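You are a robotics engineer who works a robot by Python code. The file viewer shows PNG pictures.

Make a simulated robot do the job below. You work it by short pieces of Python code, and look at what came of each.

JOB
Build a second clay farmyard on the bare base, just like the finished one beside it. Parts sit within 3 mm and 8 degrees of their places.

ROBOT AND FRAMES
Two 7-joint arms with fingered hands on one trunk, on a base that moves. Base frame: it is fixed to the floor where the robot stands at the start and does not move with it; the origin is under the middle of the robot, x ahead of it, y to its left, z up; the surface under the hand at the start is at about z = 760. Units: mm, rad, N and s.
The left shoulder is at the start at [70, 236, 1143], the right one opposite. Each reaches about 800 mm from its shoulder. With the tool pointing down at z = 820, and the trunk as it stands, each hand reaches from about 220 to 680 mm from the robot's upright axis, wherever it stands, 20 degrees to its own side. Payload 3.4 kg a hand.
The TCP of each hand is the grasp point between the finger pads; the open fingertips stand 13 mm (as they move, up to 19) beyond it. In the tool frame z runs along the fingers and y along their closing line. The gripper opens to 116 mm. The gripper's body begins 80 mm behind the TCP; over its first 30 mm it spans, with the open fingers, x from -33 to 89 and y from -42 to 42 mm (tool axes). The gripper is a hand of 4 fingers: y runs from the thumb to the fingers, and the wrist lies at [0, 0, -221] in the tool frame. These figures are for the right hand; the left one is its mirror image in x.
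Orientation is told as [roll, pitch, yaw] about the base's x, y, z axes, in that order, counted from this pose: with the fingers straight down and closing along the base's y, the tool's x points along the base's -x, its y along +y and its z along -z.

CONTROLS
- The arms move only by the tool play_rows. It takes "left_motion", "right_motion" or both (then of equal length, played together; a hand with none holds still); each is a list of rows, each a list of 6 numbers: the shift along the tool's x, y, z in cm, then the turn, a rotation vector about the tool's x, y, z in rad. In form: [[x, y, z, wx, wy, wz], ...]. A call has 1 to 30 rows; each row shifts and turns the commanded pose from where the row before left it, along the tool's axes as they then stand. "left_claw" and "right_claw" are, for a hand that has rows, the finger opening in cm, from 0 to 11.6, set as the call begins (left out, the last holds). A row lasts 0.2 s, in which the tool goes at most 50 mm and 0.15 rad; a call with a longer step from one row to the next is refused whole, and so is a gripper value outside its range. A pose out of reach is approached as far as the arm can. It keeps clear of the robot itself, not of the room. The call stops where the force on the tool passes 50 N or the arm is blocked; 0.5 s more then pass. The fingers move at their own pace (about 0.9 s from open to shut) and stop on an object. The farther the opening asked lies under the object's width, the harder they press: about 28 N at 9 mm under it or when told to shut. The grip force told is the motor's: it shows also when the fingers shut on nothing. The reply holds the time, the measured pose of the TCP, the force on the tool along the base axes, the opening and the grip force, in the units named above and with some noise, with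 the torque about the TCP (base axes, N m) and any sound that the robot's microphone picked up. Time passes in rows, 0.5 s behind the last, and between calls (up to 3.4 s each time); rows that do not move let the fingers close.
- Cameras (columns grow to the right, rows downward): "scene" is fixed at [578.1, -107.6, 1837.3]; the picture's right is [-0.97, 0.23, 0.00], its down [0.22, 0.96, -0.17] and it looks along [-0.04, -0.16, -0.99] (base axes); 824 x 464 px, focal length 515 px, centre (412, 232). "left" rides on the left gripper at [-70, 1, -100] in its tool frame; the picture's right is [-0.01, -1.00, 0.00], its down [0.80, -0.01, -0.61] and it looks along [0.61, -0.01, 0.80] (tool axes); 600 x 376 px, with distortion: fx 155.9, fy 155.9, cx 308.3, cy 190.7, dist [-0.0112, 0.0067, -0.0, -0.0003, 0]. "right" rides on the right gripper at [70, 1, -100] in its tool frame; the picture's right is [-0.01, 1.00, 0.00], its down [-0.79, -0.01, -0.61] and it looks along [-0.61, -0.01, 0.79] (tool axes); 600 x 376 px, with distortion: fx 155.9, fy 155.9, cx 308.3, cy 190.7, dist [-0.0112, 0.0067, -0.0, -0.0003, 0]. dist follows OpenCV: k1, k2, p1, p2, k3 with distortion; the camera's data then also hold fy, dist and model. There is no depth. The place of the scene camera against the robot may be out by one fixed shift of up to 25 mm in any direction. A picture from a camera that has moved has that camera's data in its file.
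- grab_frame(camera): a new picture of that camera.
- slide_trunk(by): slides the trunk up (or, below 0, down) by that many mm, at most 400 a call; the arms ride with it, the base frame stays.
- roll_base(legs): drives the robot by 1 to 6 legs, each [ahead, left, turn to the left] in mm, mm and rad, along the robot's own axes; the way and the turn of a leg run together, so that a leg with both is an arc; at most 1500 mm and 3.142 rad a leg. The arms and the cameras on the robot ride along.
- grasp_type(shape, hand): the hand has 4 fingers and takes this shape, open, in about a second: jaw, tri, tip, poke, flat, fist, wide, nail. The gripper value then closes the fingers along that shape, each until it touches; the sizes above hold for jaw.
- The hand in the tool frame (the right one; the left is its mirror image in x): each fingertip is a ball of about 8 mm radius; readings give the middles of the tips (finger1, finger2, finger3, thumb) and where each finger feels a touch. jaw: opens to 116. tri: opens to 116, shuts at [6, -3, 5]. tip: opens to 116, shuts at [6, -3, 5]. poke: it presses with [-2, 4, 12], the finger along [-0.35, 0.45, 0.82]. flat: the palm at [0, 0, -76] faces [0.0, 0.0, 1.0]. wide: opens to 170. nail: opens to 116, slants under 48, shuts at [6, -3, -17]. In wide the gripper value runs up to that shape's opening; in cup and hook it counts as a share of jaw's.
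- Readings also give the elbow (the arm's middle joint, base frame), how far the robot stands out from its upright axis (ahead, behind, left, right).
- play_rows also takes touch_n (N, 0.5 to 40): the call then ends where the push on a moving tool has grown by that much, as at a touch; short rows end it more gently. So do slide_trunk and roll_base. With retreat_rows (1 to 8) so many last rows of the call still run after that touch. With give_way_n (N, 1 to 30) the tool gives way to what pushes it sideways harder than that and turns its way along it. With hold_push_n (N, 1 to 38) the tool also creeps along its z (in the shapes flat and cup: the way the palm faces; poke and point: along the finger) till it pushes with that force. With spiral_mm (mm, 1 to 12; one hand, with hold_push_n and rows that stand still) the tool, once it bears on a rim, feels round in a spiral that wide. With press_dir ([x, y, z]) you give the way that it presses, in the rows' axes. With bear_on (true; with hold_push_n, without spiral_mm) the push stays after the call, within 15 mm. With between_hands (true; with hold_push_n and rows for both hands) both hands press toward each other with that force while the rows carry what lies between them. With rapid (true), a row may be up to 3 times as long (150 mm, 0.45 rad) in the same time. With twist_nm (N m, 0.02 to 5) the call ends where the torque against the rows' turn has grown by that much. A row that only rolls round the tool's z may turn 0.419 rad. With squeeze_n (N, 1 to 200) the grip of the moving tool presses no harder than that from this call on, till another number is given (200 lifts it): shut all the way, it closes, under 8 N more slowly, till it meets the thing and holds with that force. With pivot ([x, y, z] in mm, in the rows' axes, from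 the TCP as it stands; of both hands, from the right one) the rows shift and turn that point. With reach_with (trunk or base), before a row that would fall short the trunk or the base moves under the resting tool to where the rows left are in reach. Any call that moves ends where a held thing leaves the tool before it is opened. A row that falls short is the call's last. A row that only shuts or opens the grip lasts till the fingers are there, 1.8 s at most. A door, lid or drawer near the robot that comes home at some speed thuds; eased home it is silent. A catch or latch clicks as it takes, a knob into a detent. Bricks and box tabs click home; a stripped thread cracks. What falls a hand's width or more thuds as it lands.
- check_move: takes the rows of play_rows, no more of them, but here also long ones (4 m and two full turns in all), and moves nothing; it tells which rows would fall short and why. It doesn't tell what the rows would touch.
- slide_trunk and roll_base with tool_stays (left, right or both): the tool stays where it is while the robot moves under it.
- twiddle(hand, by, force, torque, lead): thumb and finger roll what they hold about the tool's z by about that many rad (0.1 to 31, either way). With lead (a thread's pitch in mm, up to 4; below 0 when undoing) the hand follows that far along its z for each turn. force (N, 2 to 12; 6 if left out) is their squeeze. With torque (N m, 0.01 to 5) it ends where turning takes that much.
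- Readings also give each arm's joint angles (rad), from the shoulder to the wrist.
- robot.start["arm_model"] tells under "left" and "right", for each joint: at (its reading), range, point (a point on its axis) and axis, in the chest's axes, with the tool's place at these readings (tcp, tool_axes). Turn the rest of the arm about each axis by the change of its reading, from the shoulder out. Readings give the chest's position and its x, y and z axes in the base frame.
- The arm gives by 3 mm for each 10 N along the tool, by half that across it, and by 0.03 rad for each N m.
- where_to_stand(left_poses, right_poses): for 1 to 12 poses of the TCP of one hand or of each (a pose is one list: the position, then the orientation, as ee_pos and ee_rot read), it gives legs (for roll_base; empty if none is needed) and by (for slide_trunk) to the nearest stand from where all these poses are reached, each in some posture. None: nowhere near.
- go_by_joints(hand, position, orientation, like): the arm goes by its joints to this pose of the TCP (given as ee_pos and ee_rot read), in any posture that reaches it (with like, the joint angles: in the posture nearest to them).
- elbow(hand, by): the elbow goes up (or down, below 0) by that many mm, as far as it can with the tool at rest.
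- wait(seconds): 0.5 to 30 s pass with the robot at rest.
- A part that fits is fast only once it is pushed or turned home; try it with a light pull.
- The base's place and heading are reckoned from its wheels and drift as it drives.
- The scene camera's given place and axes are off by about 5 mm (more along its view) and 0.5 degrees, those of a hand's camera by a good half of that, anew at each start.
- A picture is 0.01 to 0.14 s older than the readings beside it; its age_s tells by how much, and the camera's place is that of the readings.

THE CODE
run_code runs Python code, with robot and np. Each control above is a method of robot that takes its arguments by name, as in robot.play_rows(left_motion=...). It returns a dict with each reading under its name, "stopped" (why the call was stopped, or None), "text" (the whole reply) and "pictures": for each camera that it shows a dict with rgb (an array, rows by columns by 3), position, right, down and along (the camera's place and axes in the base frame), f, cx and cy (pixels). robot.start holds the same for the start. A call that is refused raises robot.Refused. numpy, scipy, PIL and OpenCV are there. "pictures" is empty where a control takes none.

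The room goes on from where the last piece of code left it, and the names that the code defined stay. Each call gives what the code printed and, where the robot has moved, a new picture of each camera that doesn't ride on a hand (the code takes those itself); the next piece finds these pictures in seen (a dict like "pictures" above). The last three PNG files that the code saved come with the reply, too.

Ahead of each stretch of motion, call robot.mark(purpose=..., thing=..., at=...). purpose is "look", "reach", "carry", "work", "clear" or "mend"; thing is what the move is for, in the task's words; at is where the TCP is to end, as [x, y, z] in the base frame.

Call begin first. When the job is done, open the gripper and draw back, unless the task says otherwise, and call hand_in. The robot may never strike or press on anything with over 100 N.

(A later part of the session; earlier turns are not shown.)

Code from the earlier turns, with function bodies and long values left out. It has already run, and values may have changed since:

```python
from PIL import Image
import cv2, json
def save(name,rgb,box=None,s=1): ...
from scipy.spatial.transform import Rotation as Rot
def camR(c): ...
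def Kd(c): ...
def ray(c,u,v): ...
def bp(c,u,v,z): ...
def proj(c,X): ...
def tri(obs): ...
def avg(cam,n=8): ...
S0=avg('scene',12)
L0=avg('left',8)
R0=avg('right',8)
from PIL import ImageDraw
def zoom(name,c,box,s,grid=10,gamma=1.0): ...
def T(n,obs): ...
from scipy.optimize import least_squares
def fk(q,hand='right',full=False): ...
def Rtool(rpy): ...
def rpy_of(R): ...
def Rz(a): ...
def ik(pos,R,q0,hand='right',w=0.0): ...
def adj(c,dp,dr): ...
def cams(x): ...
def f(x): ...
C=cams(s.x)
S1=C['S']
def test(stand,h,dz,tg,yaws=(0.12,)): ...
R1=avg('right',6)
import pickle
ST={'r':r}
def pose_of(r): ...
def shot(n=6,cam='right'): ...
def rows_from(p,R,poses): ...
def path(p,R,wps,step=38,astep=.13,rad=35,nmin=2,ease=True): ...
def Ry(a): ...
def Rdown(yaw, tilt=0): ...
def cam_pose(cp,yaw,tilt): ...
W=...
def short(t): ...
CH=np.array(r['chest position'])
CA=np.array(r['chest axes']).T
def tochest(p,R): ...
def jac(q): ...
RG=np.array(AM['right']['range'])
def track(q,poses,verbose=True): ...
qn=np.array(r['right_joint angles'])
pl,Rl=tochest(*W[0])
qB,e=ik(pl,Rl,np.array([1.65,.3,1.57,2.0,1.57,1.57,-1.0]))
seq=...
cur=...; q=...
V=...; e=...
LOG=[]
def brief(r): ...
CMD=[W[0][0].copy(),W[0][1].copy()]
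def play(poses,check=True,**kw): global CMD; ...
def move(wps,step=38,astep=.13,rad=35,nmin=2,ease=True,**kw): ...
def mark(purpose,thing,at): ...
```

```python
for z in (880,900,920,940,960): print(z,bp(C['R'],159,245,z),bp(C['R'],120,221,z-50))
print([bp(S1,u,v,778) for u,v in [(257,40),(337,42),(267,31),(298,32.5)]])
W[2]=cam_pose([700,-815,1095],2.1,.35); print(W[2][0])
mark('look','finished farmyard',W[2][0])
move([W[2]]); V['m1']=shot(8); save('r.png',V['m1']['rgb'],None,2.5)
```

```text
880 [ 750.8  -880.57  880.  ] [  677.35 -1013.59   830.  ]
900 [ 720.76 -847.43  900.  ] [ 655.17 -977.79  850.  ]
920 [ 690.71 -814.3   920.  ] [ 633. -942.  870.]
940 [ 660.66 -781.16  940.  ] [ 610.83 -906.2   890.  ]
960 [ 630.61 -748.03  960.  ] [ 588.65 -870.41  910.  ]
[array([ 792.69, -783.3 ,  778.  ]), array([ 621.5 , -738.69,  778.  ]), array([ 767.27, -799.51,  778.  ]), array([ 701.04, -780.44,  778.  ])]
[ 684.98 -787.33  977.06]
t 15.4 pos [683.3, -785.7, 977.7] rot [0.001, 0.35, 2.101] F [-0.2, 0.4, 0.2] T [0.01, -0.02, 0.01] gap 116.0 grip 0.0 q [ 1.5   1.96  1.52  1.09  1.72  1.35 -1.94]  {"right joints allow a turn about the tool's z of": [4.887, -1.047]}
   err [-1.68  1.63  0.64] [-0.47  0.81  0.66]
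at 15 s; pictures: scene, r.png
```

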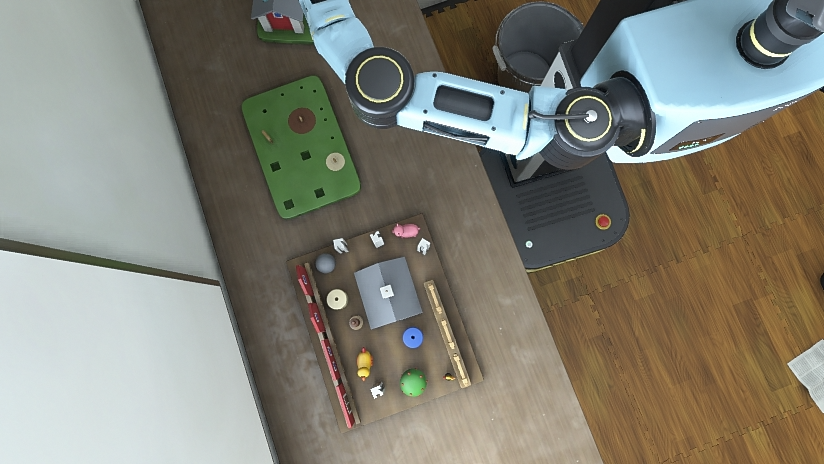

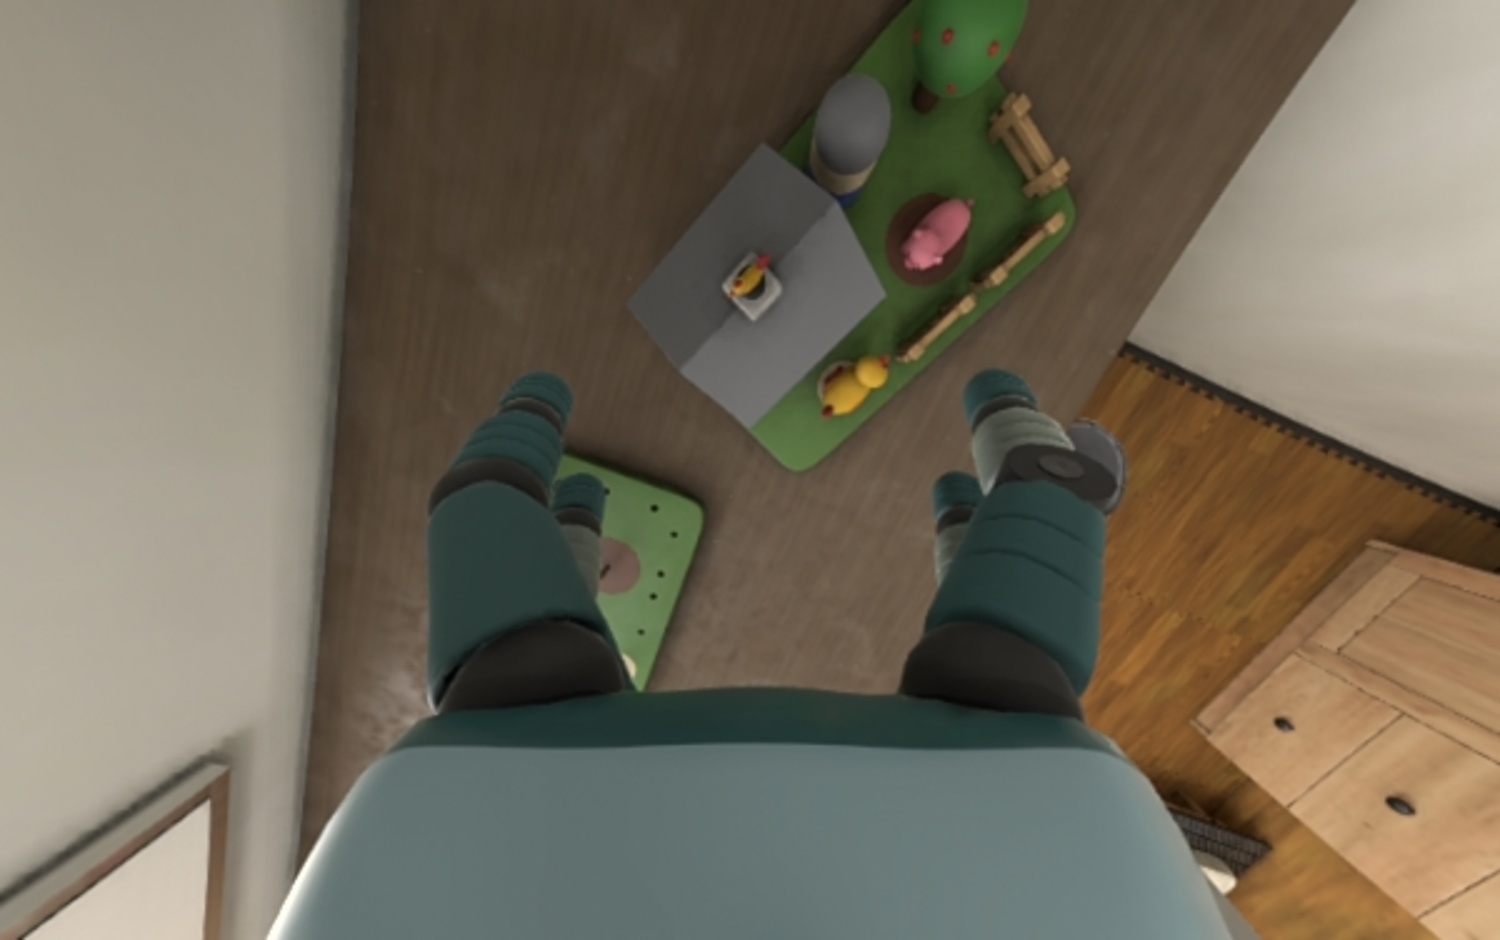

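```python
m1=V['m1']
T('vane',[(m1,299.5,111),(C['R'],159,243)])
T('crown',[(m1,387,5),(C['R'],120,220.5)])
T('dome',[(m1,341,48),(C['R'],143,226)])
T('roofc',[(m1,300,171),(S1,302,21)]);T('roofc2',[(m1,251.5,121),(S1,250.5,18)]);T('ridge',[(m1,272.5,148),(S1,272,11)])
T('pig',[(m1,374,94),(C['R'],141,203)])
for cp,yaw,tilt in (([590,-905,975],2.1,.55),([580,-900,965],1.6,.5),([575,-905,960],1.35,.55)):
    w=cam_pose(cp,yaw,tilt); c=dict(m1); c['position']=np.array(cp,float)
    M=np.array([[-.01,1,0],[-.79,-.01,-.61],[-.61,-.01,.79]])@w[1].T; c['right'],c['down'],c['along']=M
    print(w[0],np.linalg.norm(w[0]-221*w[1][:,2]-[316,-315,1143]))
    print(proj(c,[[690,-825,790],[690,-825,840],[735,-835,900],[720,-940,800],[700,-1000,880],[635,-835,800],[630,-940,800],[570,-990,790]]).round().tolist())
    print((np.array([[19,66,5],[-19,66,5],[-19,-66,5],[19,-66,5]])@w[1].T+w[0]).round().tolist())
    print(short(robot.check_move(right_motion=rows_from(*CMD,path(*CMD,[w])))['text']))
zoom('a.png',m1,(240,0,440,195),6,gamma=.8)
```

```text
vane [ 719.89 -842.82  896.18] [[5.5, -1.2], [2.1, 0.8]]
crown [  690.85 -1028.23   815.66] [[4.9, -3.5], [2.6, 0.0]]
dome [ 717.13 -954.51  822.56] [[5.4, -2.4], [2.8, 0.5]]
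roofc [ 685.06 -767.56  835.56] [[1.7, 0.7], [-1.4, 0.5]]
roofc2 [ 787.02 -797.68  838.74] [[0.8, 0.6], [-0.7, -0.1]]
ridge [ 736.44 -782.34  868.68] [[1.3, 0.7], [-1.0, 0.1]]
pig [ 635.58 -945.68  782.81] [[2.9, -1.1], [1.9, 0.3]]
[ 587.12 -898.1   853.16] 537.8094721892651
[[204.0, 190.0], [166.0, 196.0], [-59.0, 146.0], [219.0, 84.0], [211.0, -109.0], [245.0, 208.0], [293.0, 127.0], [362.0, 117.0]]
[[540.0, -948.0, 859.0], [523.0, -920.0, 839.0], [637.0, -853.0, 839.0], [654.0, -881.0, 859.0]]
every row is in reach
[ 580.61 -886.49  843.68] 544.294942001771
[[216.0, 228.0], [182.0, 251.0], [-49.0, 307.0], [172.0, 123.0], [-0.0, -110.0], [259.0, 224.0], [261.0, 125.0], [321.0, 77.0]]
[[515.0, -907.0, 848.0], [514.0, -874.0, 830.0], [646.0, -870.0, 830.0], [647.0, -904.0, 848.0]]
every row is in reach
[ 577.6  -897.99  838.16] 563.0546978630448
[[229.0, 264.0], [198.0, 298.0], [-39.0, 434.0], [165.0, 173.0], [-24.0, 23.0], [270.0, 250.0], [248.0, 152.0], [295.0, 92.0]]
[[509.0, -902.0, 844.0], [516.0, -870.0, 824.0], [645.0, -899.0, 824.0], [638.0, -931.0, 844.0]]
every row is in reach
at 15 s; pictures: scene, a.png
```

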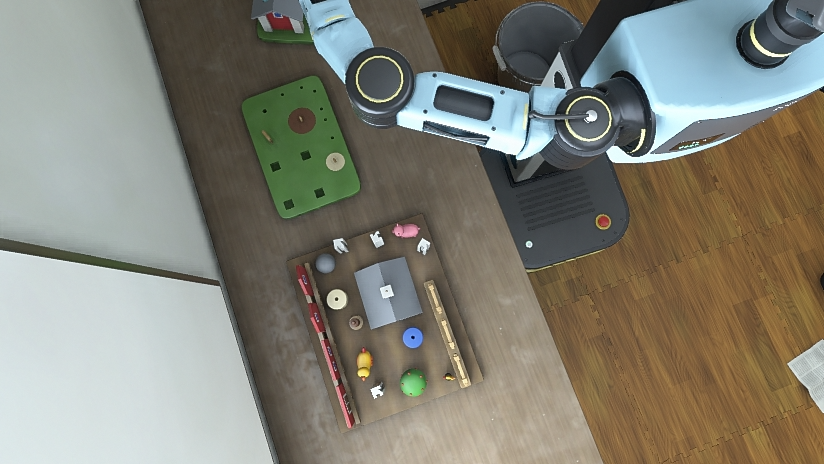

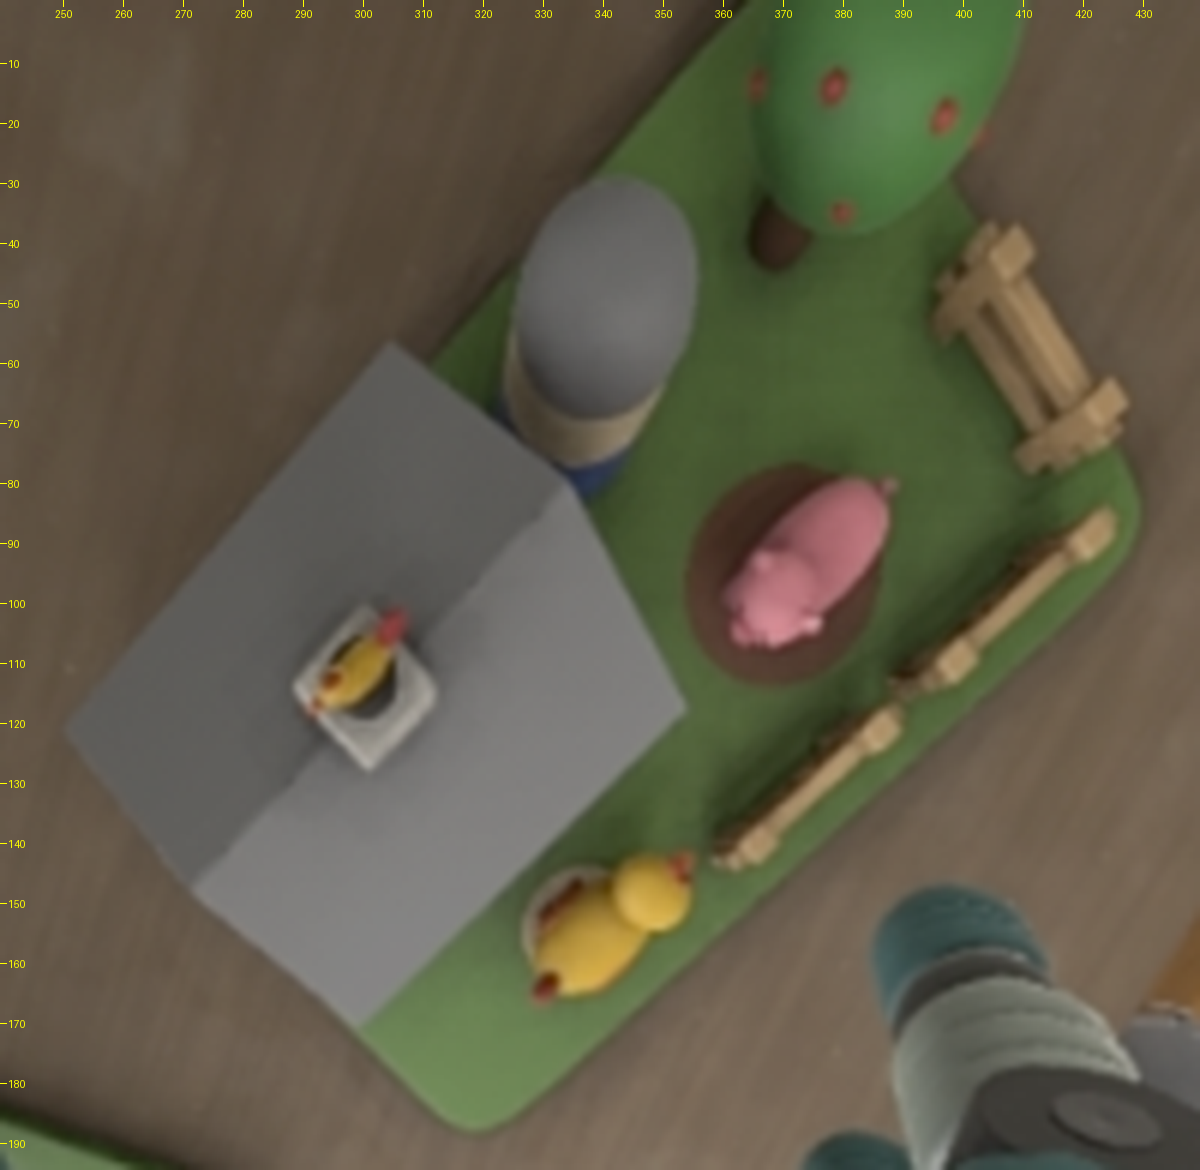

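```python
cp,yaw,tilt=[575,-880,1000],2.55,.75
w=cam_pose(cp,yaw,tilt); c=dict(m1); c['position']=np.array(cp,float)
M=np.array([[-.01,1,0],[-.79,-.01,-.61],[-.61,-.01,.79]])@w[1].T; c['right'],c['down'],c['along']=M
print(w[0],np.linalg.norm(w[0]-221*w[1][:,2]-[316,-315,1143]))
print(proj(c,[[690,-825,790],[690,-825,840],[730,-835,900],[720,-940,800],[695,-1010,860],[635,-835,800],[630,-940,800],[570,-990,790]]).round().tolist())
for pp,RR in path(*CMD,[w]): print((np.array([[19,66,5],[-19,66,5],[-19,-66,5],[19,-66,5]])@RR.T+pp).round().tolist())
print(short(robot.check_move(right_motion=rows_from(*CMD,path(*CMD,[w])))['text']))
```

```text
[ 589.62 -888.62  879.12] 521.7615378390194
[[230.0, 159.0], [206.0, 145.0], [132.0, 59.0], [286.0, 93.0], [349.0, 32.0], [255.0, 186.0], [324.0, 145.0], [378.0, 163.0]]
[[631.0, -849.0, 970.0], [612.0, -819.0, 956.0], [723.0, -748.0, 957.0], [742.0, -777.0, 971.0]]
[[618.0, -871.0, 953.0], [597.0, -843.0, 936.0], [702.0, -763.0, 938.0], [723.0, -790.0, 955.0]]
[[605.0, -892.0, 936.0], [583.0, -868.0, 917.0], [681.0, -779.0, 920.0], [703.0, -804.0, 939.0]]
[[592.0, -913.0, 920.0], [570.0, -892.0, 898.0], [660.0, -795.0, 901.0], [682.0, -817.0, 922.0]]
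[[579.0, -934.0, 903.0], [556.0, -915.0, 879.0], [638.0, -812.0, 881.0], [661.0, -830.0, 905.0]]
[[571.0, -947.0, 893.0], [548.0, -931.0, 868.0], [624.0, -823.0, 868.0], [647.0, -839.0, 894.0]]
[[567.0, -953.0, 888.0], [544.0, -938.0, 863.0], [618.0, -828.0, 863.0], [641.0, -843.0, 888.0]]
every row is in reach
at 15 s; pictures: scene
```

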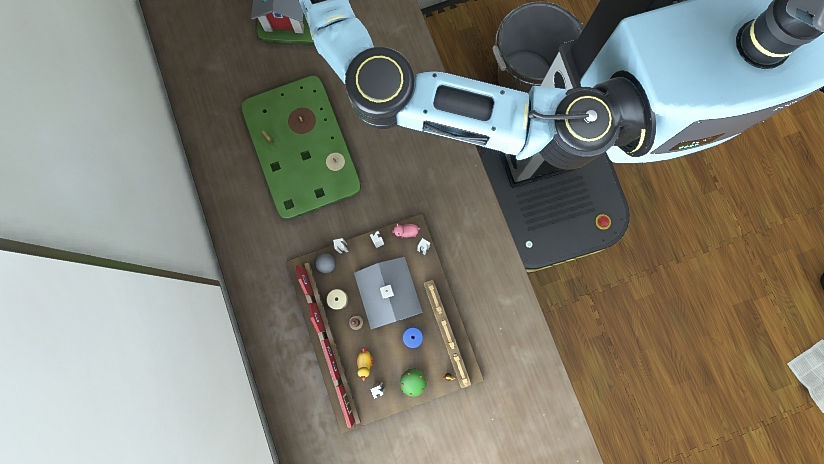

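```python
w=cam_pose([572,-875,1000],2.72,.8)
print((np.array([[19,66,5],[-19,66,5],[-19,-66,5],[19,-66,5]])@w[1].T+w[0]).round().tolist())
mark('look','finished farmyard',w[0])
move([w]); V['m2']=shot(10); save('r.png',V['m2']['rgb'],None,2)
zoom('a.png',V['m2'],(130,0,430,210),5.3,gamma=.75)
```

```text
[[582.0, -951.0, 890.0], [558.0, -940.0, 863.0], [612.0, -819.0, 863.0], [636.0, -830.0, 890.0]]
t 17.7 pos [594.3, -882.6, 881.6] rot [0.004, 0.798, 2.723] F [-0.2, 0.2, 0.3] T [0.03, 0.03, -0.03] gap 116.0 grip 0.1 q [ 2.02  2.46  1.09  1.03  2.75  1.39 -3.01]  {"right joints allow a turn about the tool's z of": [6.283, 0.0]}
   err [0.94 0.89 1.49] [-1.73  2.96  0.13]
at 18 s; pictures: scene, r.png, a.png
```

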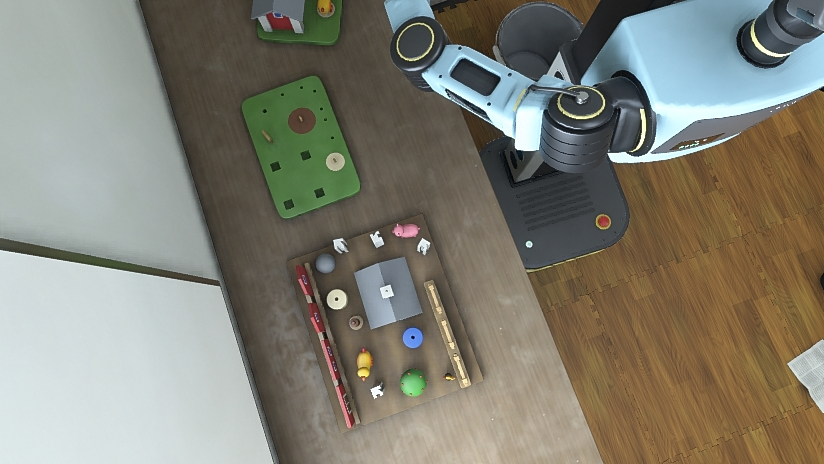

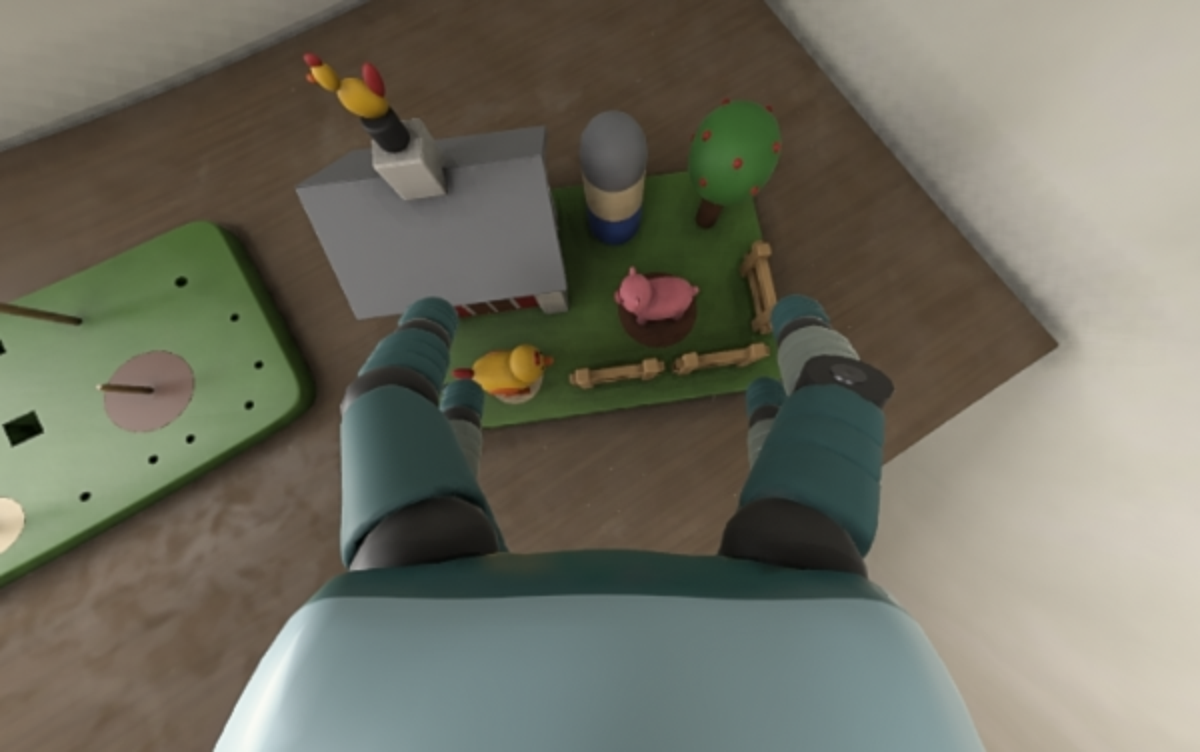

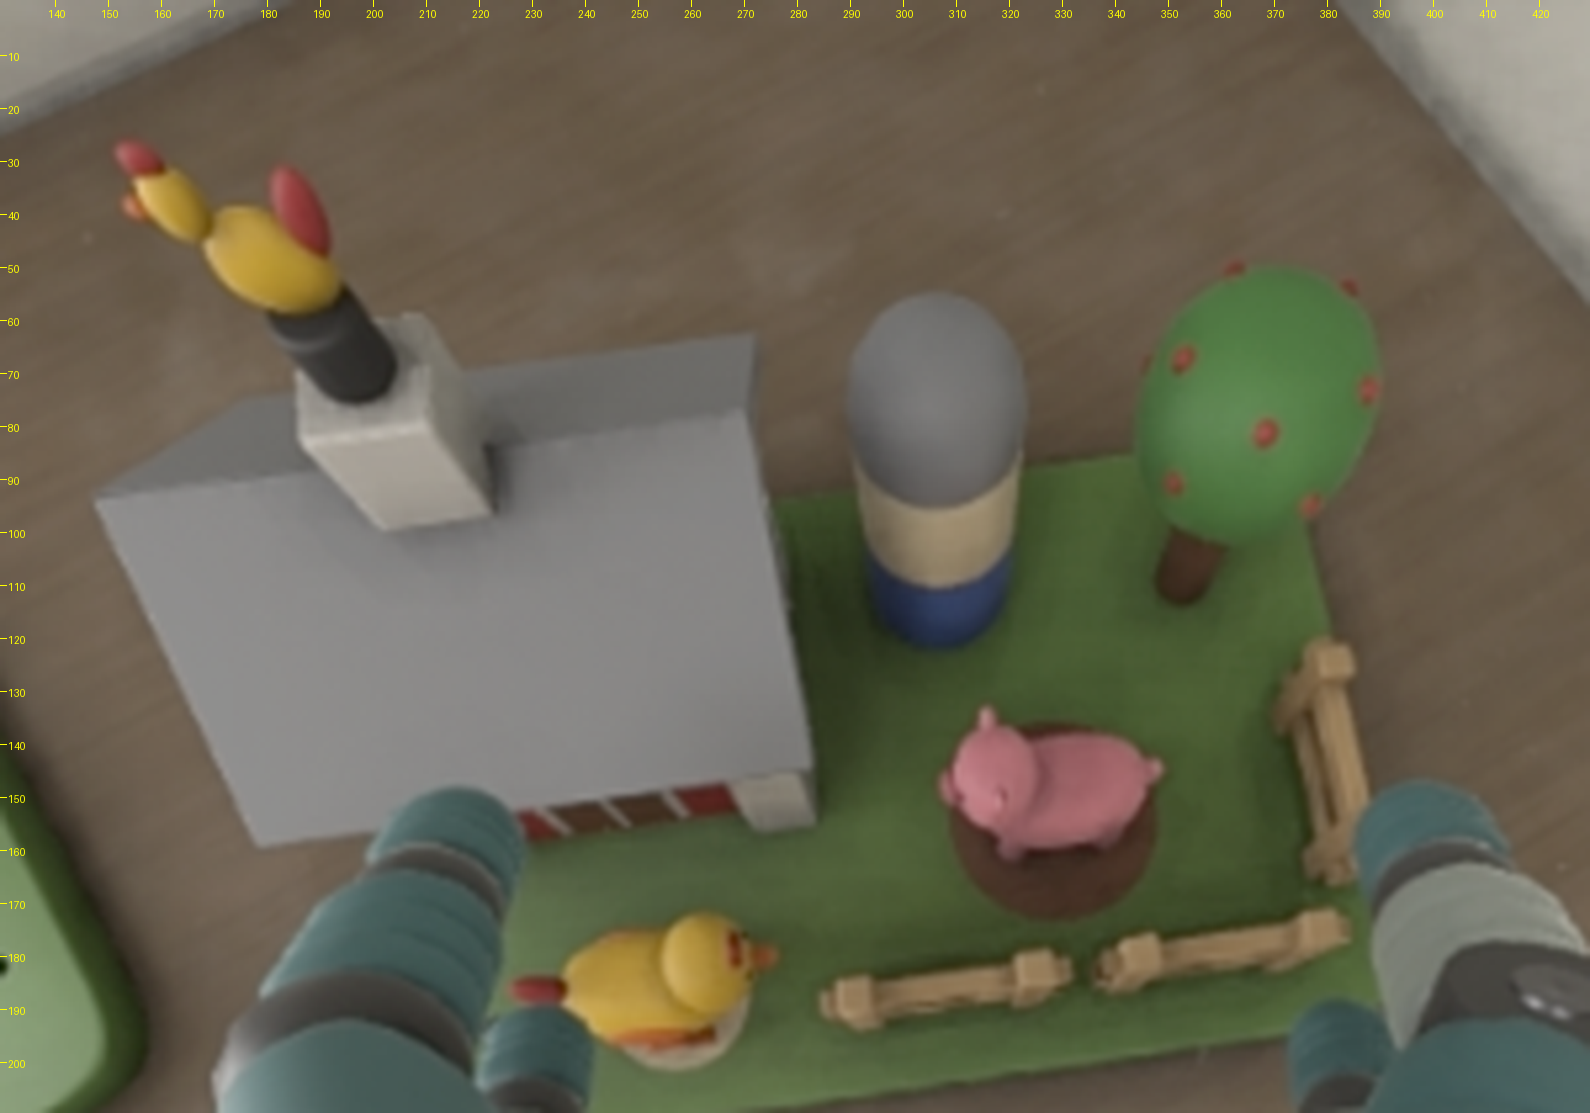

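```python
V['R1']=R1; S0['img']=S0['rgb'].astype(np.float32)
for k in ('R1',): V[k]['img']=V[k]['rgb'].astype(np.float32)
pickle.dump((V,S0,L0,R0),open('views0.pkl','wb'))
zoom('a.png',V['base'],(230,120,360,230),11,gamma=.7)
zoom('b.png',V['tray'],(185,40,425,170),7,gamma=.8)
zoom('c.png',V['tray'],(225,150,385,262),10,gamma=.8)
```

```text
at 18 s; pictures: a.png, b.png, c.png
```

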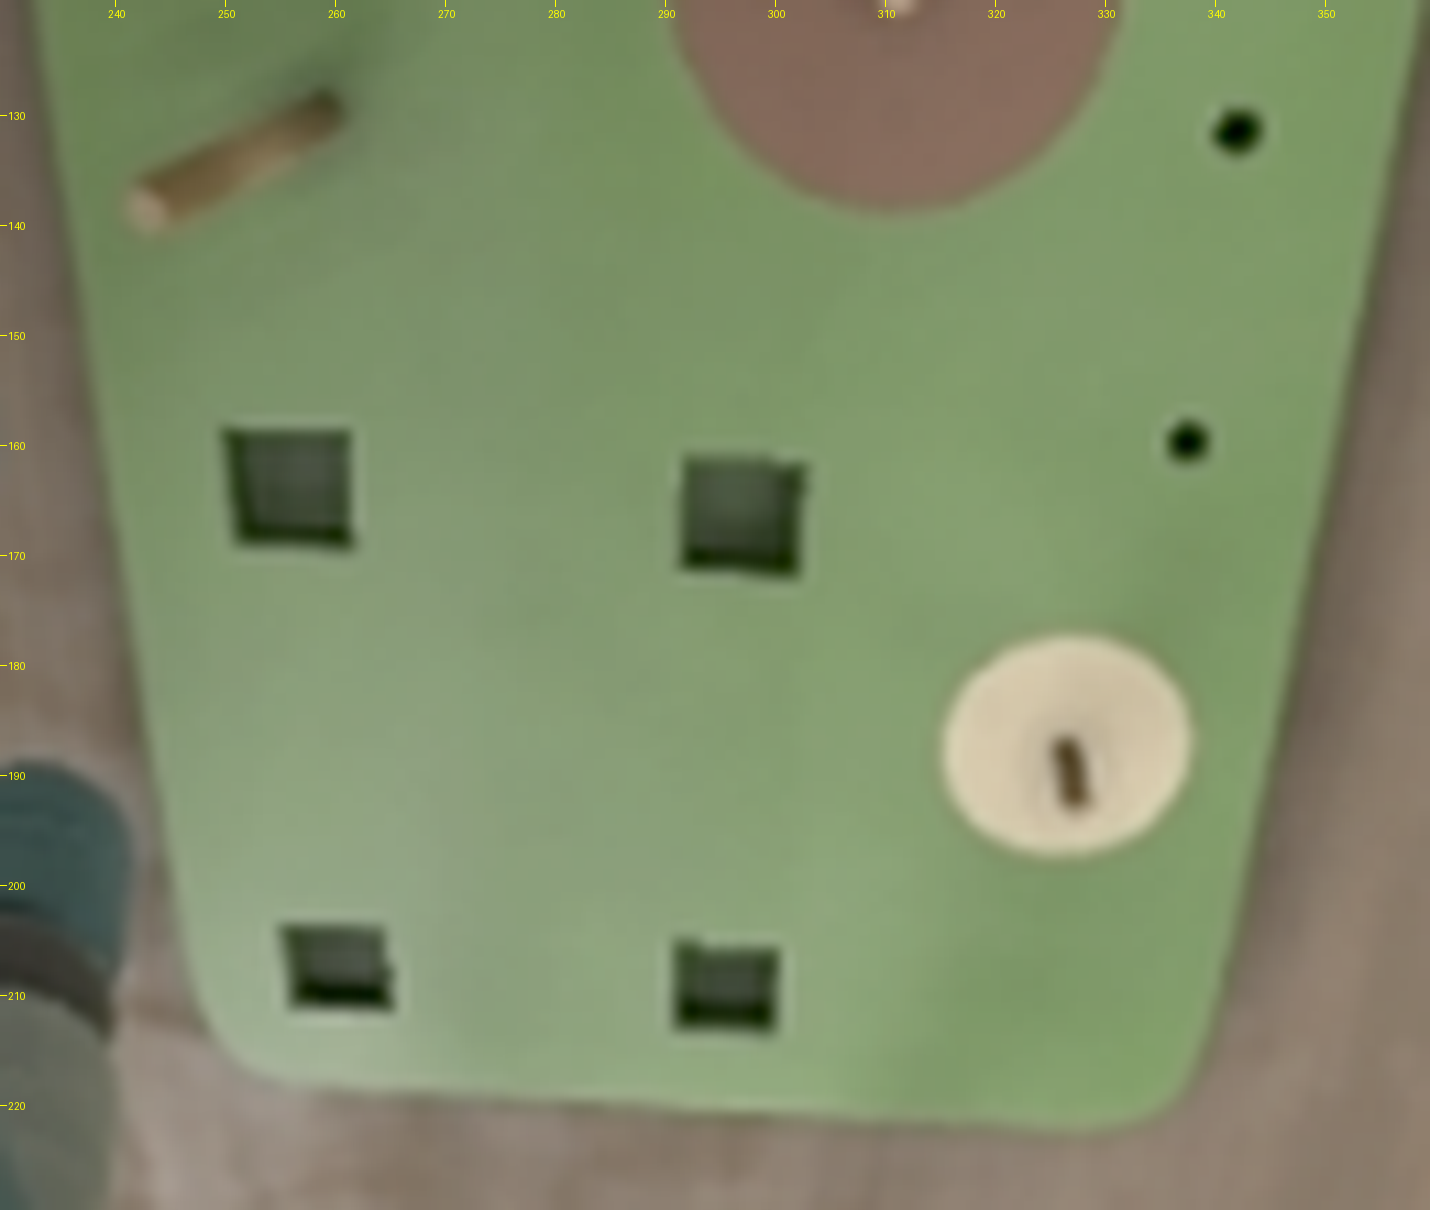

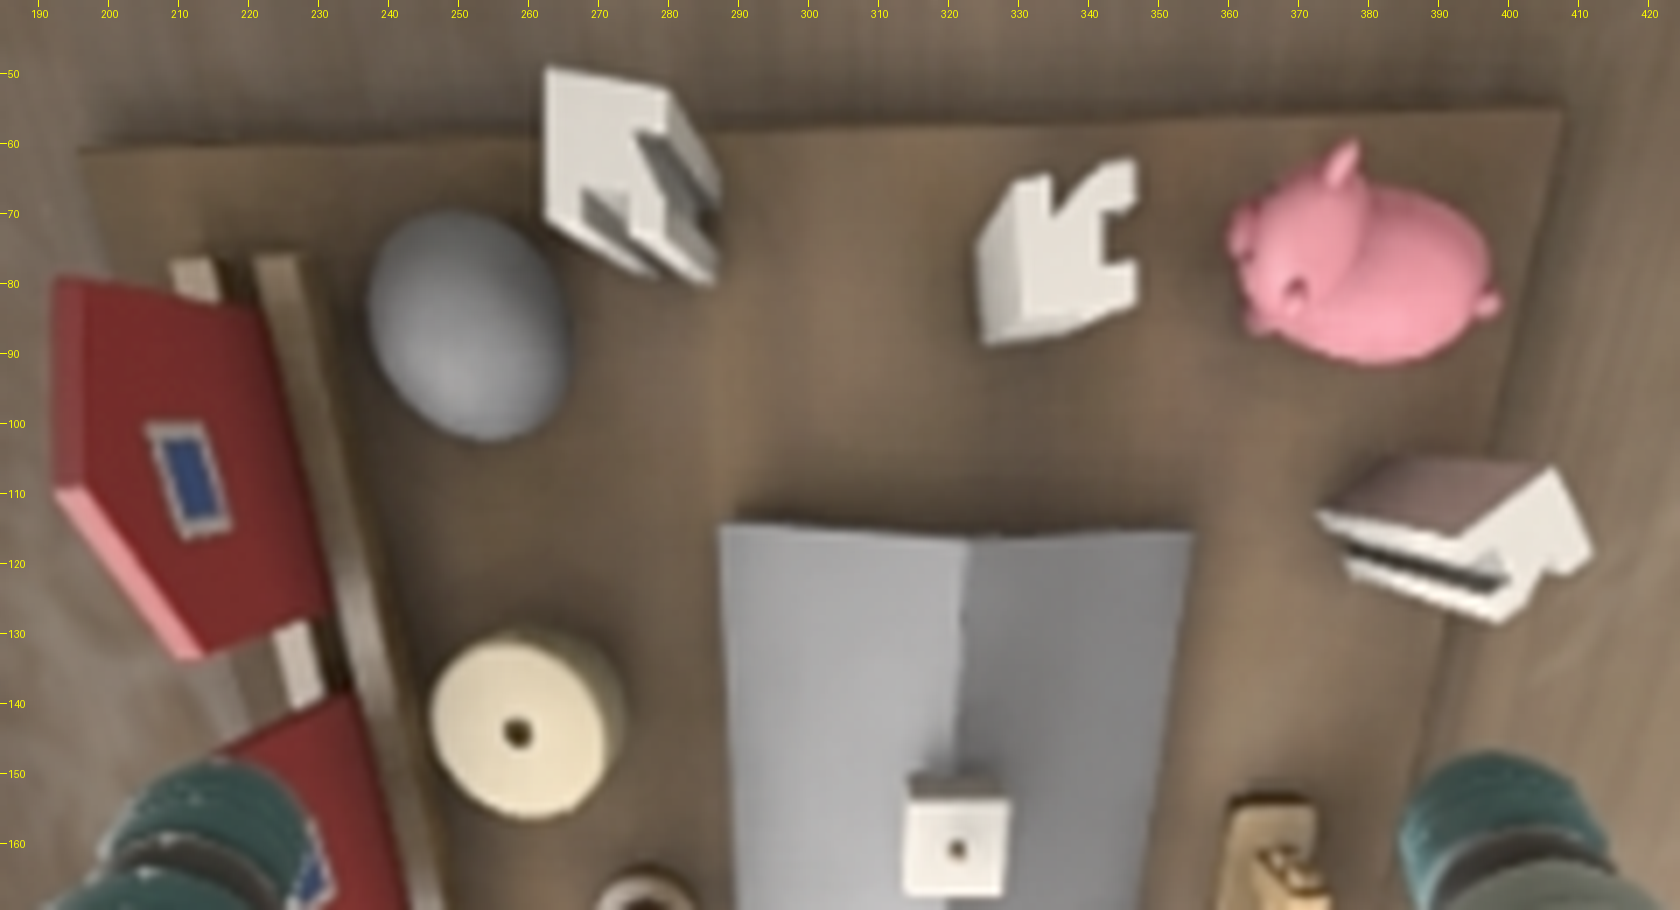

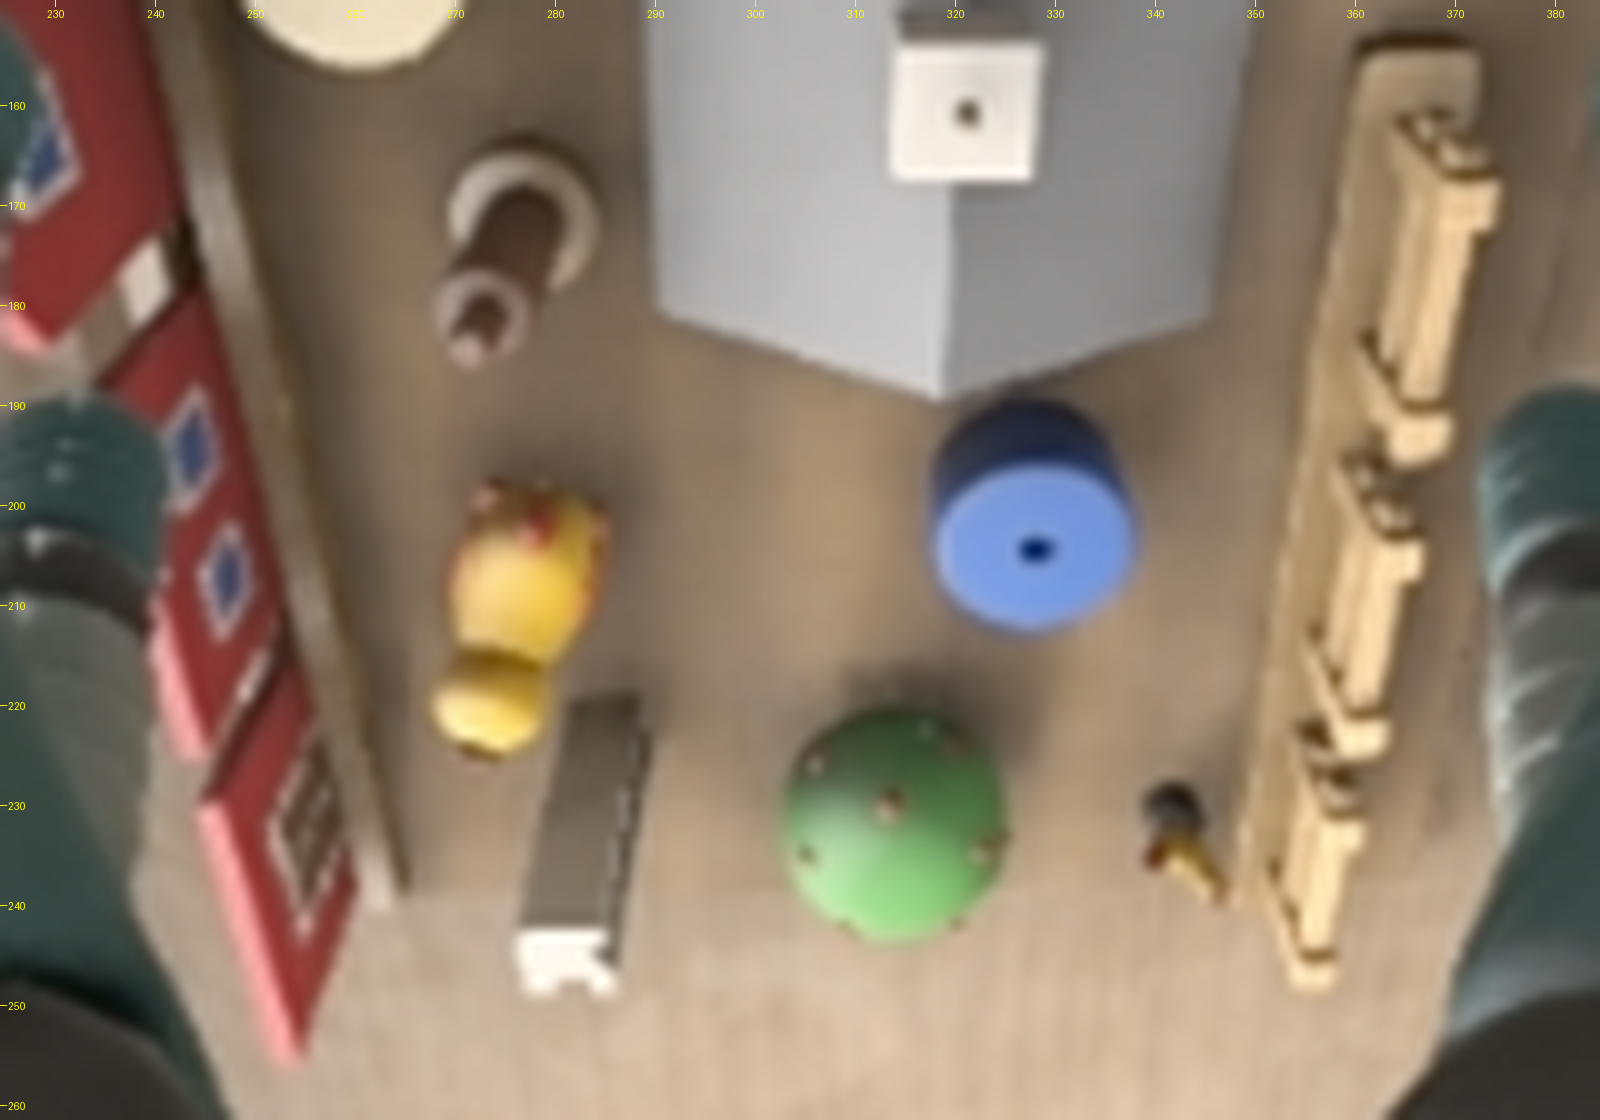

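```python
src=r'''
from scipy.ndimage import map_coordinates, spline_filter
class Mesh:
    def __init__(s,name,V,F,fit=True,occ=True): s.name,s.V,s.F,s.fit,s.occ=name,np.asarray(V,float),F,fit,occ
    def normals(s):
        out=[]
        for f in s.F:
            P=s.V[f]; n=np.cross(P,np.roll(P,-1,0)).sum(0); out.append(n/(np.linalg.norm(n)+1e-12))
        return np.array(out)
    def edges(s,o):
        N=s.normals(); front=[N[k]@(o-s.V[f[0]])>0 for k,f in enumerate(s.F)]; D={}
        for k,f in enumerate(s.F):
            for a,b in zip(f,f[1:]+f[:1]): D.setdefault((min(a,b),max(a,b)),[]).append(k)
        E=[]
        for e,ks in D.items():
            if len(ks)==1: E.append(e)
            elif front[ks[0]]!=front[ks[1]] or (front[ks[0]] and N[ks[0]]@N[ks[1]]<.9): E.append(e)
        return E
    def sample(s,c,sp):
        I=[];uv=proj(c,s.V); rem=0
        for a,b in s.edges(np.array(c['position'])):
            L=np.linalg.norm(uv[a]-uv[b])
            if not np.isfinite(L) or L>900: continue
            if L<sp*1.5:
                rem+=L
                if rem>=sp: I.append((a,b,.5)); rem-=sp
                continue
            m=min(1.2/L,.4); n=max(1,int(L/sp))
            I+=[(a,b,t) for t in m+(1-2*m)*(np.arange(n)+.5)/n]
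        return np.array(I).reshape(-1,3)
    def pts(s,I,o):
        a=s.V[I[:,0].astype(int)];b=s.V[I[:,1].astype(int)]; return a+(b-a)*I[:,2:3]
    def tang(s,I,o):
        d=s.V[I[:,1].astype(int)]-s.V[I[:,0].astype(int)]; return d/np.linalg.norm(d,axis=1)[:,None]
    def hides(s,o,X):
        h=np.zeros(len(X),bool); D=X-o; Ln=np.linalg.norm(D,axis=1)
        if not len(s.F): return h
        cen=s.V.mean(0); rad=np.linalg.norm(s.V-cen,axis=1).max()
        near=np.linalg.norm(np.cross(D/Ln[:,None],cen-o),axis=1)<rad
        if not near.any(): return h
        D=D[near];Ln=Ln[near];hh=np.zeros(len(D),bool)
        for f,n in zip(s.F,s.normals()):
            P=s.V[f]; den=D@n; t=((P[0]-o)@n)/np.where(abs(den)<1e-9,1e-9,den); ok=(t>0)&(t<1-.35/Ln)
            if not ok.any(): continue
            Q=o+D*t[:,None]; k=np.argmax(abs(n)); ax=[i for i in range(3) if i!=k]; p=P[:,ax];q=Q[:,ax]; ins=np.zeros(len(D),bool)
            for A,B in zip(p,np.roll(p,-1,0)):
                if A[1]==B[1]: continue
                ins^=((A[1]>q[:,1])!=(B[1]>q[:,1]))&(q[:,0]<(B[0]-A[0])*(q[:,1]-A[1])/(B[1]-A[1])+A[0])
            hh|=ok&ins
        h[near]=hh; return h
class Curve(Mesh):
    def __init__(s,name,V,closed=True,fit=True): s.name,s.V,s.closed,s.fit,s.occ,s.F=name,np.asarray(V,float),closed,fit,False,[]
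    def edges(s,o): n=len(s.V); return [(i,(i+1)%n) for i in range(n if s.closed else n-1)]
class Ell:
    def __init__(s,name,c,A,fit=True,occ=True,zmin=None): s.name,s.c,s.A,s.fit,s.occ,s.zmin=name,np.asarray(c,float),(np.eye(3)*A if np.isscalar(A) else np.asarray(A,float)),fit,occ,zmin
    def sample(s,c,sp):
        I=np.linspace(0,2*np.pi,25)[:,None]; L=np.linalg.norm(np.diff(proj(c,s.pts(I,np.array(c['position']))),axis=0),axis=1).sum()
        n=int(min(max(6,L/sp),300)); I=(np.arange(n)*2*np.pi/n)[:,None]
        if s.zmin is not None: I=I[s.pts(I,np.array(c['position']))[:,2]>s.zmin]
        return I
    def pts(s,I,o):
        e=np.linalg.solve(s.A,o-s.c); d=np.linalg.norm(e); w=e/d; a=np.cross(w,[.57,.21,.31]); a/=np.linalg.norm(a); b=np.cross(w,a)
        r=np.sqrt(max(1-1/d**2,1e-6)); U=w/d+r*(np.cos(I[:,:1])*a+np.sin(I[:,:1])*b); return s.c+U@s.A.T
    def tang(s,I,o): d=s.pts(I+.01,o)-s.pts(I,o); return d/np.linalg.norm(d,axis=1)[:,None]
    def hides(s,o,X):
        Ai=np.linalg.inv(s.A); e=Ai@(o-s.c); D=(X-o)@Ai.T; a=(D*D).sum(1); b=D@e; disc=b*b-a*(e@e-.97)
        t=(-b-np.sqrt(np.maximum(disc,0)))/a; return (disc>0)&(t>0)&(t<1)
def circ(r,n=40): a=np.arange(n)*2*np.pi/n; return np.c_[r*np.cos(a),r*np.sin(a)]
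def rect(a,b): return np.array([[-a,-b],[a,-b],[a,b],[-a,b]])/2.
def xf(T,X): return np.asarray(X,float)@T[1].T+T[0]
def mul(A,B): return (A[0]+A[1]@B[0],A[1]@B[1])
def inv(A): return (-A[1].T@A[0],A[1].T)
def TZ(x,y,z,a=0): return (np.array([x,y,z],float),Rz(a))
def flat(p,z): return np.c_[p,np.full(len(p),z)]
def prism(name,T,poly,z0,z1,**k):
    n=len(poly); V=np.r_[flat(poly,z0),flat(poly,z1)]
    F=[list(range(n))[::-1],list(range(n,2*n))]+[[i,(i+1)%n,n+(i+1)%n,n+i] for i in range(n)]
    return Mesh(name,xf(T,V),F,**k)
def camadj(c,d):  # d: shift (mm) and turn (mrad) in the camera's own axes
    M=camR(c); c2=dict(c); c2['position']=np.array(c['position'])+M.T@np.asarray(d[:3])
    c2['right'],c2['down'],c2['along']=Rot.from_rotvec(np.asarray(d[3:])*1e-3).as_matrix().T@M; return c2
def getcam(key,p):
    c=V[key]; c=camadj(c,p['sc'] if c['f']>300 else p['he'])
    if 'd_'+key in p: c=camadj(c,p['d_'+key])
    return c
def prep(c):
    if 'spl' not in c: c['spl']=[spline_filter(c['img'][...,k].astype(float),3) for k in range(3)]
def search(c,uv,n,w):
    ts=np.arange(-w-1,w+1.01,.2); Pp=uv[:,None]+ts[None,:,None]*n[:,None]
    I=np.stack([map_coordinates(c['spl'][k],[Pp[...,1],Pp[...,0]],order=3,prefilter=False,mode='nearest') for k in range(3)],-1)
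    G=np.linalg.norm(I[:,4:]-I[:,:-4],axis=2)/.8; t2=ts[2:-2]
    pk=(G[:,1:-1]>=G[:,:-2])&(G[:,1:-1]>G[:,2:]); sc=np.where(pk,np.sqrt(G[:,1:-1])*np.exp(-.5*(t2[1:-1]/(.7*w))**2),0)
    j=sc.argmax(1)+1; i=np.arange(len(uv)); a,b,d=G[i,j-1],G[i,j],G[i,j+1]
    t=t2[j]+.2*np.clip(.5*(a-d)/np.where(abs(a-2*b+d)<1e-9,-1e-9,a-2*b+d),-1,1)
    return t,np.where(sc.max(1)>0,b,0)
def visible(c,prims,sp=1.5,all_=False):
    o=np.array(c['position']); out=[]; H,Wd=c['rgb'].shape[:2]
    for k,m in enumerate(prims):
        if not (m.fit or all_): continue
        I=m.sample(c,sp)
        if not len(I): continue
        X=m.pts(I,o); uv=proj(c,X); ok=((X-o)@camR(c)[2]>10)&(uv[:,0]>3)&(uv[:,0]<Wd-4)&(uv[:,1]>3)&(uv[:,1]<H-4)
        if not ok.any(): continue
        I,X,uv=I[ok],X[ok],uv[ok]; ok=np.ones(len(I),bool)
        if 'mask' in c: ok&=~c['mask'][uv[:,1].round().astype(int),uv[:,0].round().astype(int)]
        for m2 in prims:
            if m2.occ and ok.any(): ok&=~m2.hides(o,X)
        if ok.any(): out.append((k,I[ok],X[ok],uv[ok]))
    return out
def fit(model,p,free,views,ws=(3,2,1.5,1.2),pts=(),sig=.35,gmin=8,sp=1.5,quiet=False,extra=None):
    "free: name -> prior sigma (about the start value, or about 0 for d_ terms); model(p,key) -> prims"
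    p={k:np.array(v,float) for k,v in p.items()}; names=list(free); shp=[p[k].size for k in names]
    x=np.concatenate([p[k].ravel() for k in names]); sg=np.concatenate([np.broadcast_to(np.array(free[k],float),p[k].shape).ravel() for k in names])
    x0=np.concatenate([p[k].ravel()*(0 if k.startswith('d_') else 1) for k in names])
    def unp(x):
        q=dict(p); i=0
        for k,n in zip(names,shp): q[k]=x[i:i+n].reshape(p[k].shape) if p[k].shape else float(x[i]); i+=n
        return q
    for key in views: prep(V[key])
    for w in ws:
        q=unp(x); M={}
        for key in views:
            c=getcam(key,q); pr=model(q,key); M[key]=[]
            for k,I,X,uv in visible(c,pr,sp):
                tg=proj(c,X+.2*pr[k].tang(I,c['position']))-uv; tg/=np.linalg.norm(tg,axis=1)[:,None]+1e-12; n=np.c_[-tg[:,1],tg[:,0]]
                t,g=search(V[key],uv,n,w); ok=(g>gmin)&(abs(t)<=w)
                if ok.any(): M[key].append((k,I[ok],n[ok],(uv+n*t[:,None])[ok],np.minimum(1,np.sqrt(g[ok]/30))))
        def res(x,split=False):
            q=unp(x); r=[];d={}; Cs={}
            for key in views:
                c=Cs[key]=getcam(key,q); pr=model(q,key)
                if not M[key]: continue
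                X=np.concatenate([pr[k].pts(I,c['position']) for k,I,n,tg,wt in M[key]])
                n,tg,wt=[np.concatenate([m[j] for m in M[key]]) for j in (2,3,4)]
                e=((proj(c,X)-tg)*n).sum(1); d[key]=e; r.append(e*wt/sig)
            for fn,key,uv,s_ in pts:
                if key not in Cs: Cs[key]=getcam(key,q)
                e=proj(Cs[key],fn(q))[0]-uv; r.append(e/s_); d.setdefault('pts',[]).append(e)
            if split: return d
            r=np.concatenate(r); r=np.sign(r)*np.sqrt(2.25*np.log1p(r*r/2.25))
            return np.concatenate([r,(x-x0)/sg]+([np.atleast_1d(extra(q))] if extra else []))
        s=least_squares(res,x,x_scale=np.minimum(sg,5),diff_step=None,max_nfev=12); x=s.x
    q=unp(x)
    try: sd=np.sqrt(np.diag(np.linalg.inv(s.jac.T@s.jac)))
    except Exception: sd=x*0
    q['_sd']=0; q.pop('_sd'); fit.sd={k:v for k,v in unp(sd).items() if k in names}; fit.res=res(x,True)
    if not quiet:
        for k in names: print('  ',k,np.round(q[k],3).tolist(),'+-',np.round(fit.sd[k],2 if np.max(fit.sd[k])>.05 else 4).tolist())
        print('  ',{k:(len(e),round(float(np.median(np.abs(e))*1.48),2)) for k,e in fit.res.items()})
    return q
def overlay(name,model,p,key,box,s,gamma=.8,all_=True,grid=10):
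    c=getcam(key,p); im=zoom(None,V[key],box,s,grid,gamma); d=ImageDraw.Draw(im); pr=model(p,key)
    for k,I,X,uv in visible(c,pr,max(.5,6/s),all_):
        for u,v in uv:
            x,y=(u-box[0]+.5)*s,(v-box[1]+.5)*s; d.ellipse([x-1,y-1,x+1,y+1],fill='cyan' if pr[k].fit else 'magenta')
    if name: im.save(name)
    return im
def side(name,ims):
    Wd=sum(i.width for i in ims); H=max(i.height for i in ims); o=Image.new('RGB',(Wd,H)); x=0
    for i in ims: o.paste(i,(x,0)); x+=i.width
    o.save(name)
'''
open('lib.py','w').write(src); exec(src)
V['S0']=S0
# hand mask for the open jaw: pixels that stay the same are not reliable, so draw it
mk=np.zeros((376,600),np.uint8)
cv2.fillPoly(mk,[np.array([(200,152),(213,145),(230,150),(233,187),(245,192),(244,235),(256,272),(358,274),(370,235),(369,190),(383,185),(383,150),(397,143),(414,150),(430,175),(449,186),(444,210),(442,280),(500,376),(100,376),(167,285),(167,195),(185,172)],np.int32)],1)
JAWMASK=mk>0
for k in ('R1','tray','base','m1','m2'): V[k]['mask']=JAWMASK
b=V['base']
for n,(u,v) in dict(tree=(260.7,70.6),f1=(299,51.3),f2=(335,54),f3=(351.7,73.7),f4=(345,112),f5=(342,131.4),f6=(337.5,159.6),mud=(311,116),nest=(326.5,187.3),sA=(256,164),sB=(296.8,166.5),sC=(260,207.5),sD=(295.5,209.3)).items():
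    X=bp(b,u,v,772); uv=proj(S1,X)[0]; print(n,X,uv,proj(V['m2'],X)[0],proj(V['m1'],X)[0])
```

```text
tree [ 810.49 -615.27  772.  ] [263.54 113.13] [ 92.17 142.01] [219.34 197.96]
f1 [ 766.17 -644.28  772.  ] [281.17  96.46] [118.9  159.79] [243.15 196.61]
f2 [ 722.58 -651.25  772.  ] [300.19  89.27] [131.13 183.46] [262.6  203.25]
f3 [ 695.86 -637.15  772.  ] [313.45  92.59] [126.45 203.64] [270.71 213.72]
f4 [ 689.97 -593.28  772.  ] [320.07 110.59] [ 96.79 220.07] [264.87 229.62]
f5 [ 685.9  -567.44  772.  ] [324.28 121.23] [ 78.33 230.52] [261.84 238.6 ]
f6 [ 679.31 -524.21  772.  ] [331.28 139.23] [ 44.8  248.87] [256.96 252.8 ]
mud [ 736.01 -577.81  772.  ] [300.59 121.76] [ 78.09 195.56] [244.11 226.03]
nest [ 683.08 -470.94  772.  ] [334.57 162.91] [ -4.52 265.33] [247.08 267.23]
sA [ 809.27 -487.76  772.  ] [274.9 168.4] [ -5.1  175.38] [201.46 241.31]
sB [ 742.18 -498.09  772.  ] [304.9  156.99] [ 13.63 215.11] [229.18 249.84]
sC [ 796.78 -400.42  772.  ] [288.37 206.22] [-95.38 209.95] [195.34 268.64]
sD [ 728.89 -411.22  772.  ] [319.02 194.24] [-75.42 255.17] [221.9  276.15]
at 18 s; pictures: none, as the robot has not moved
```

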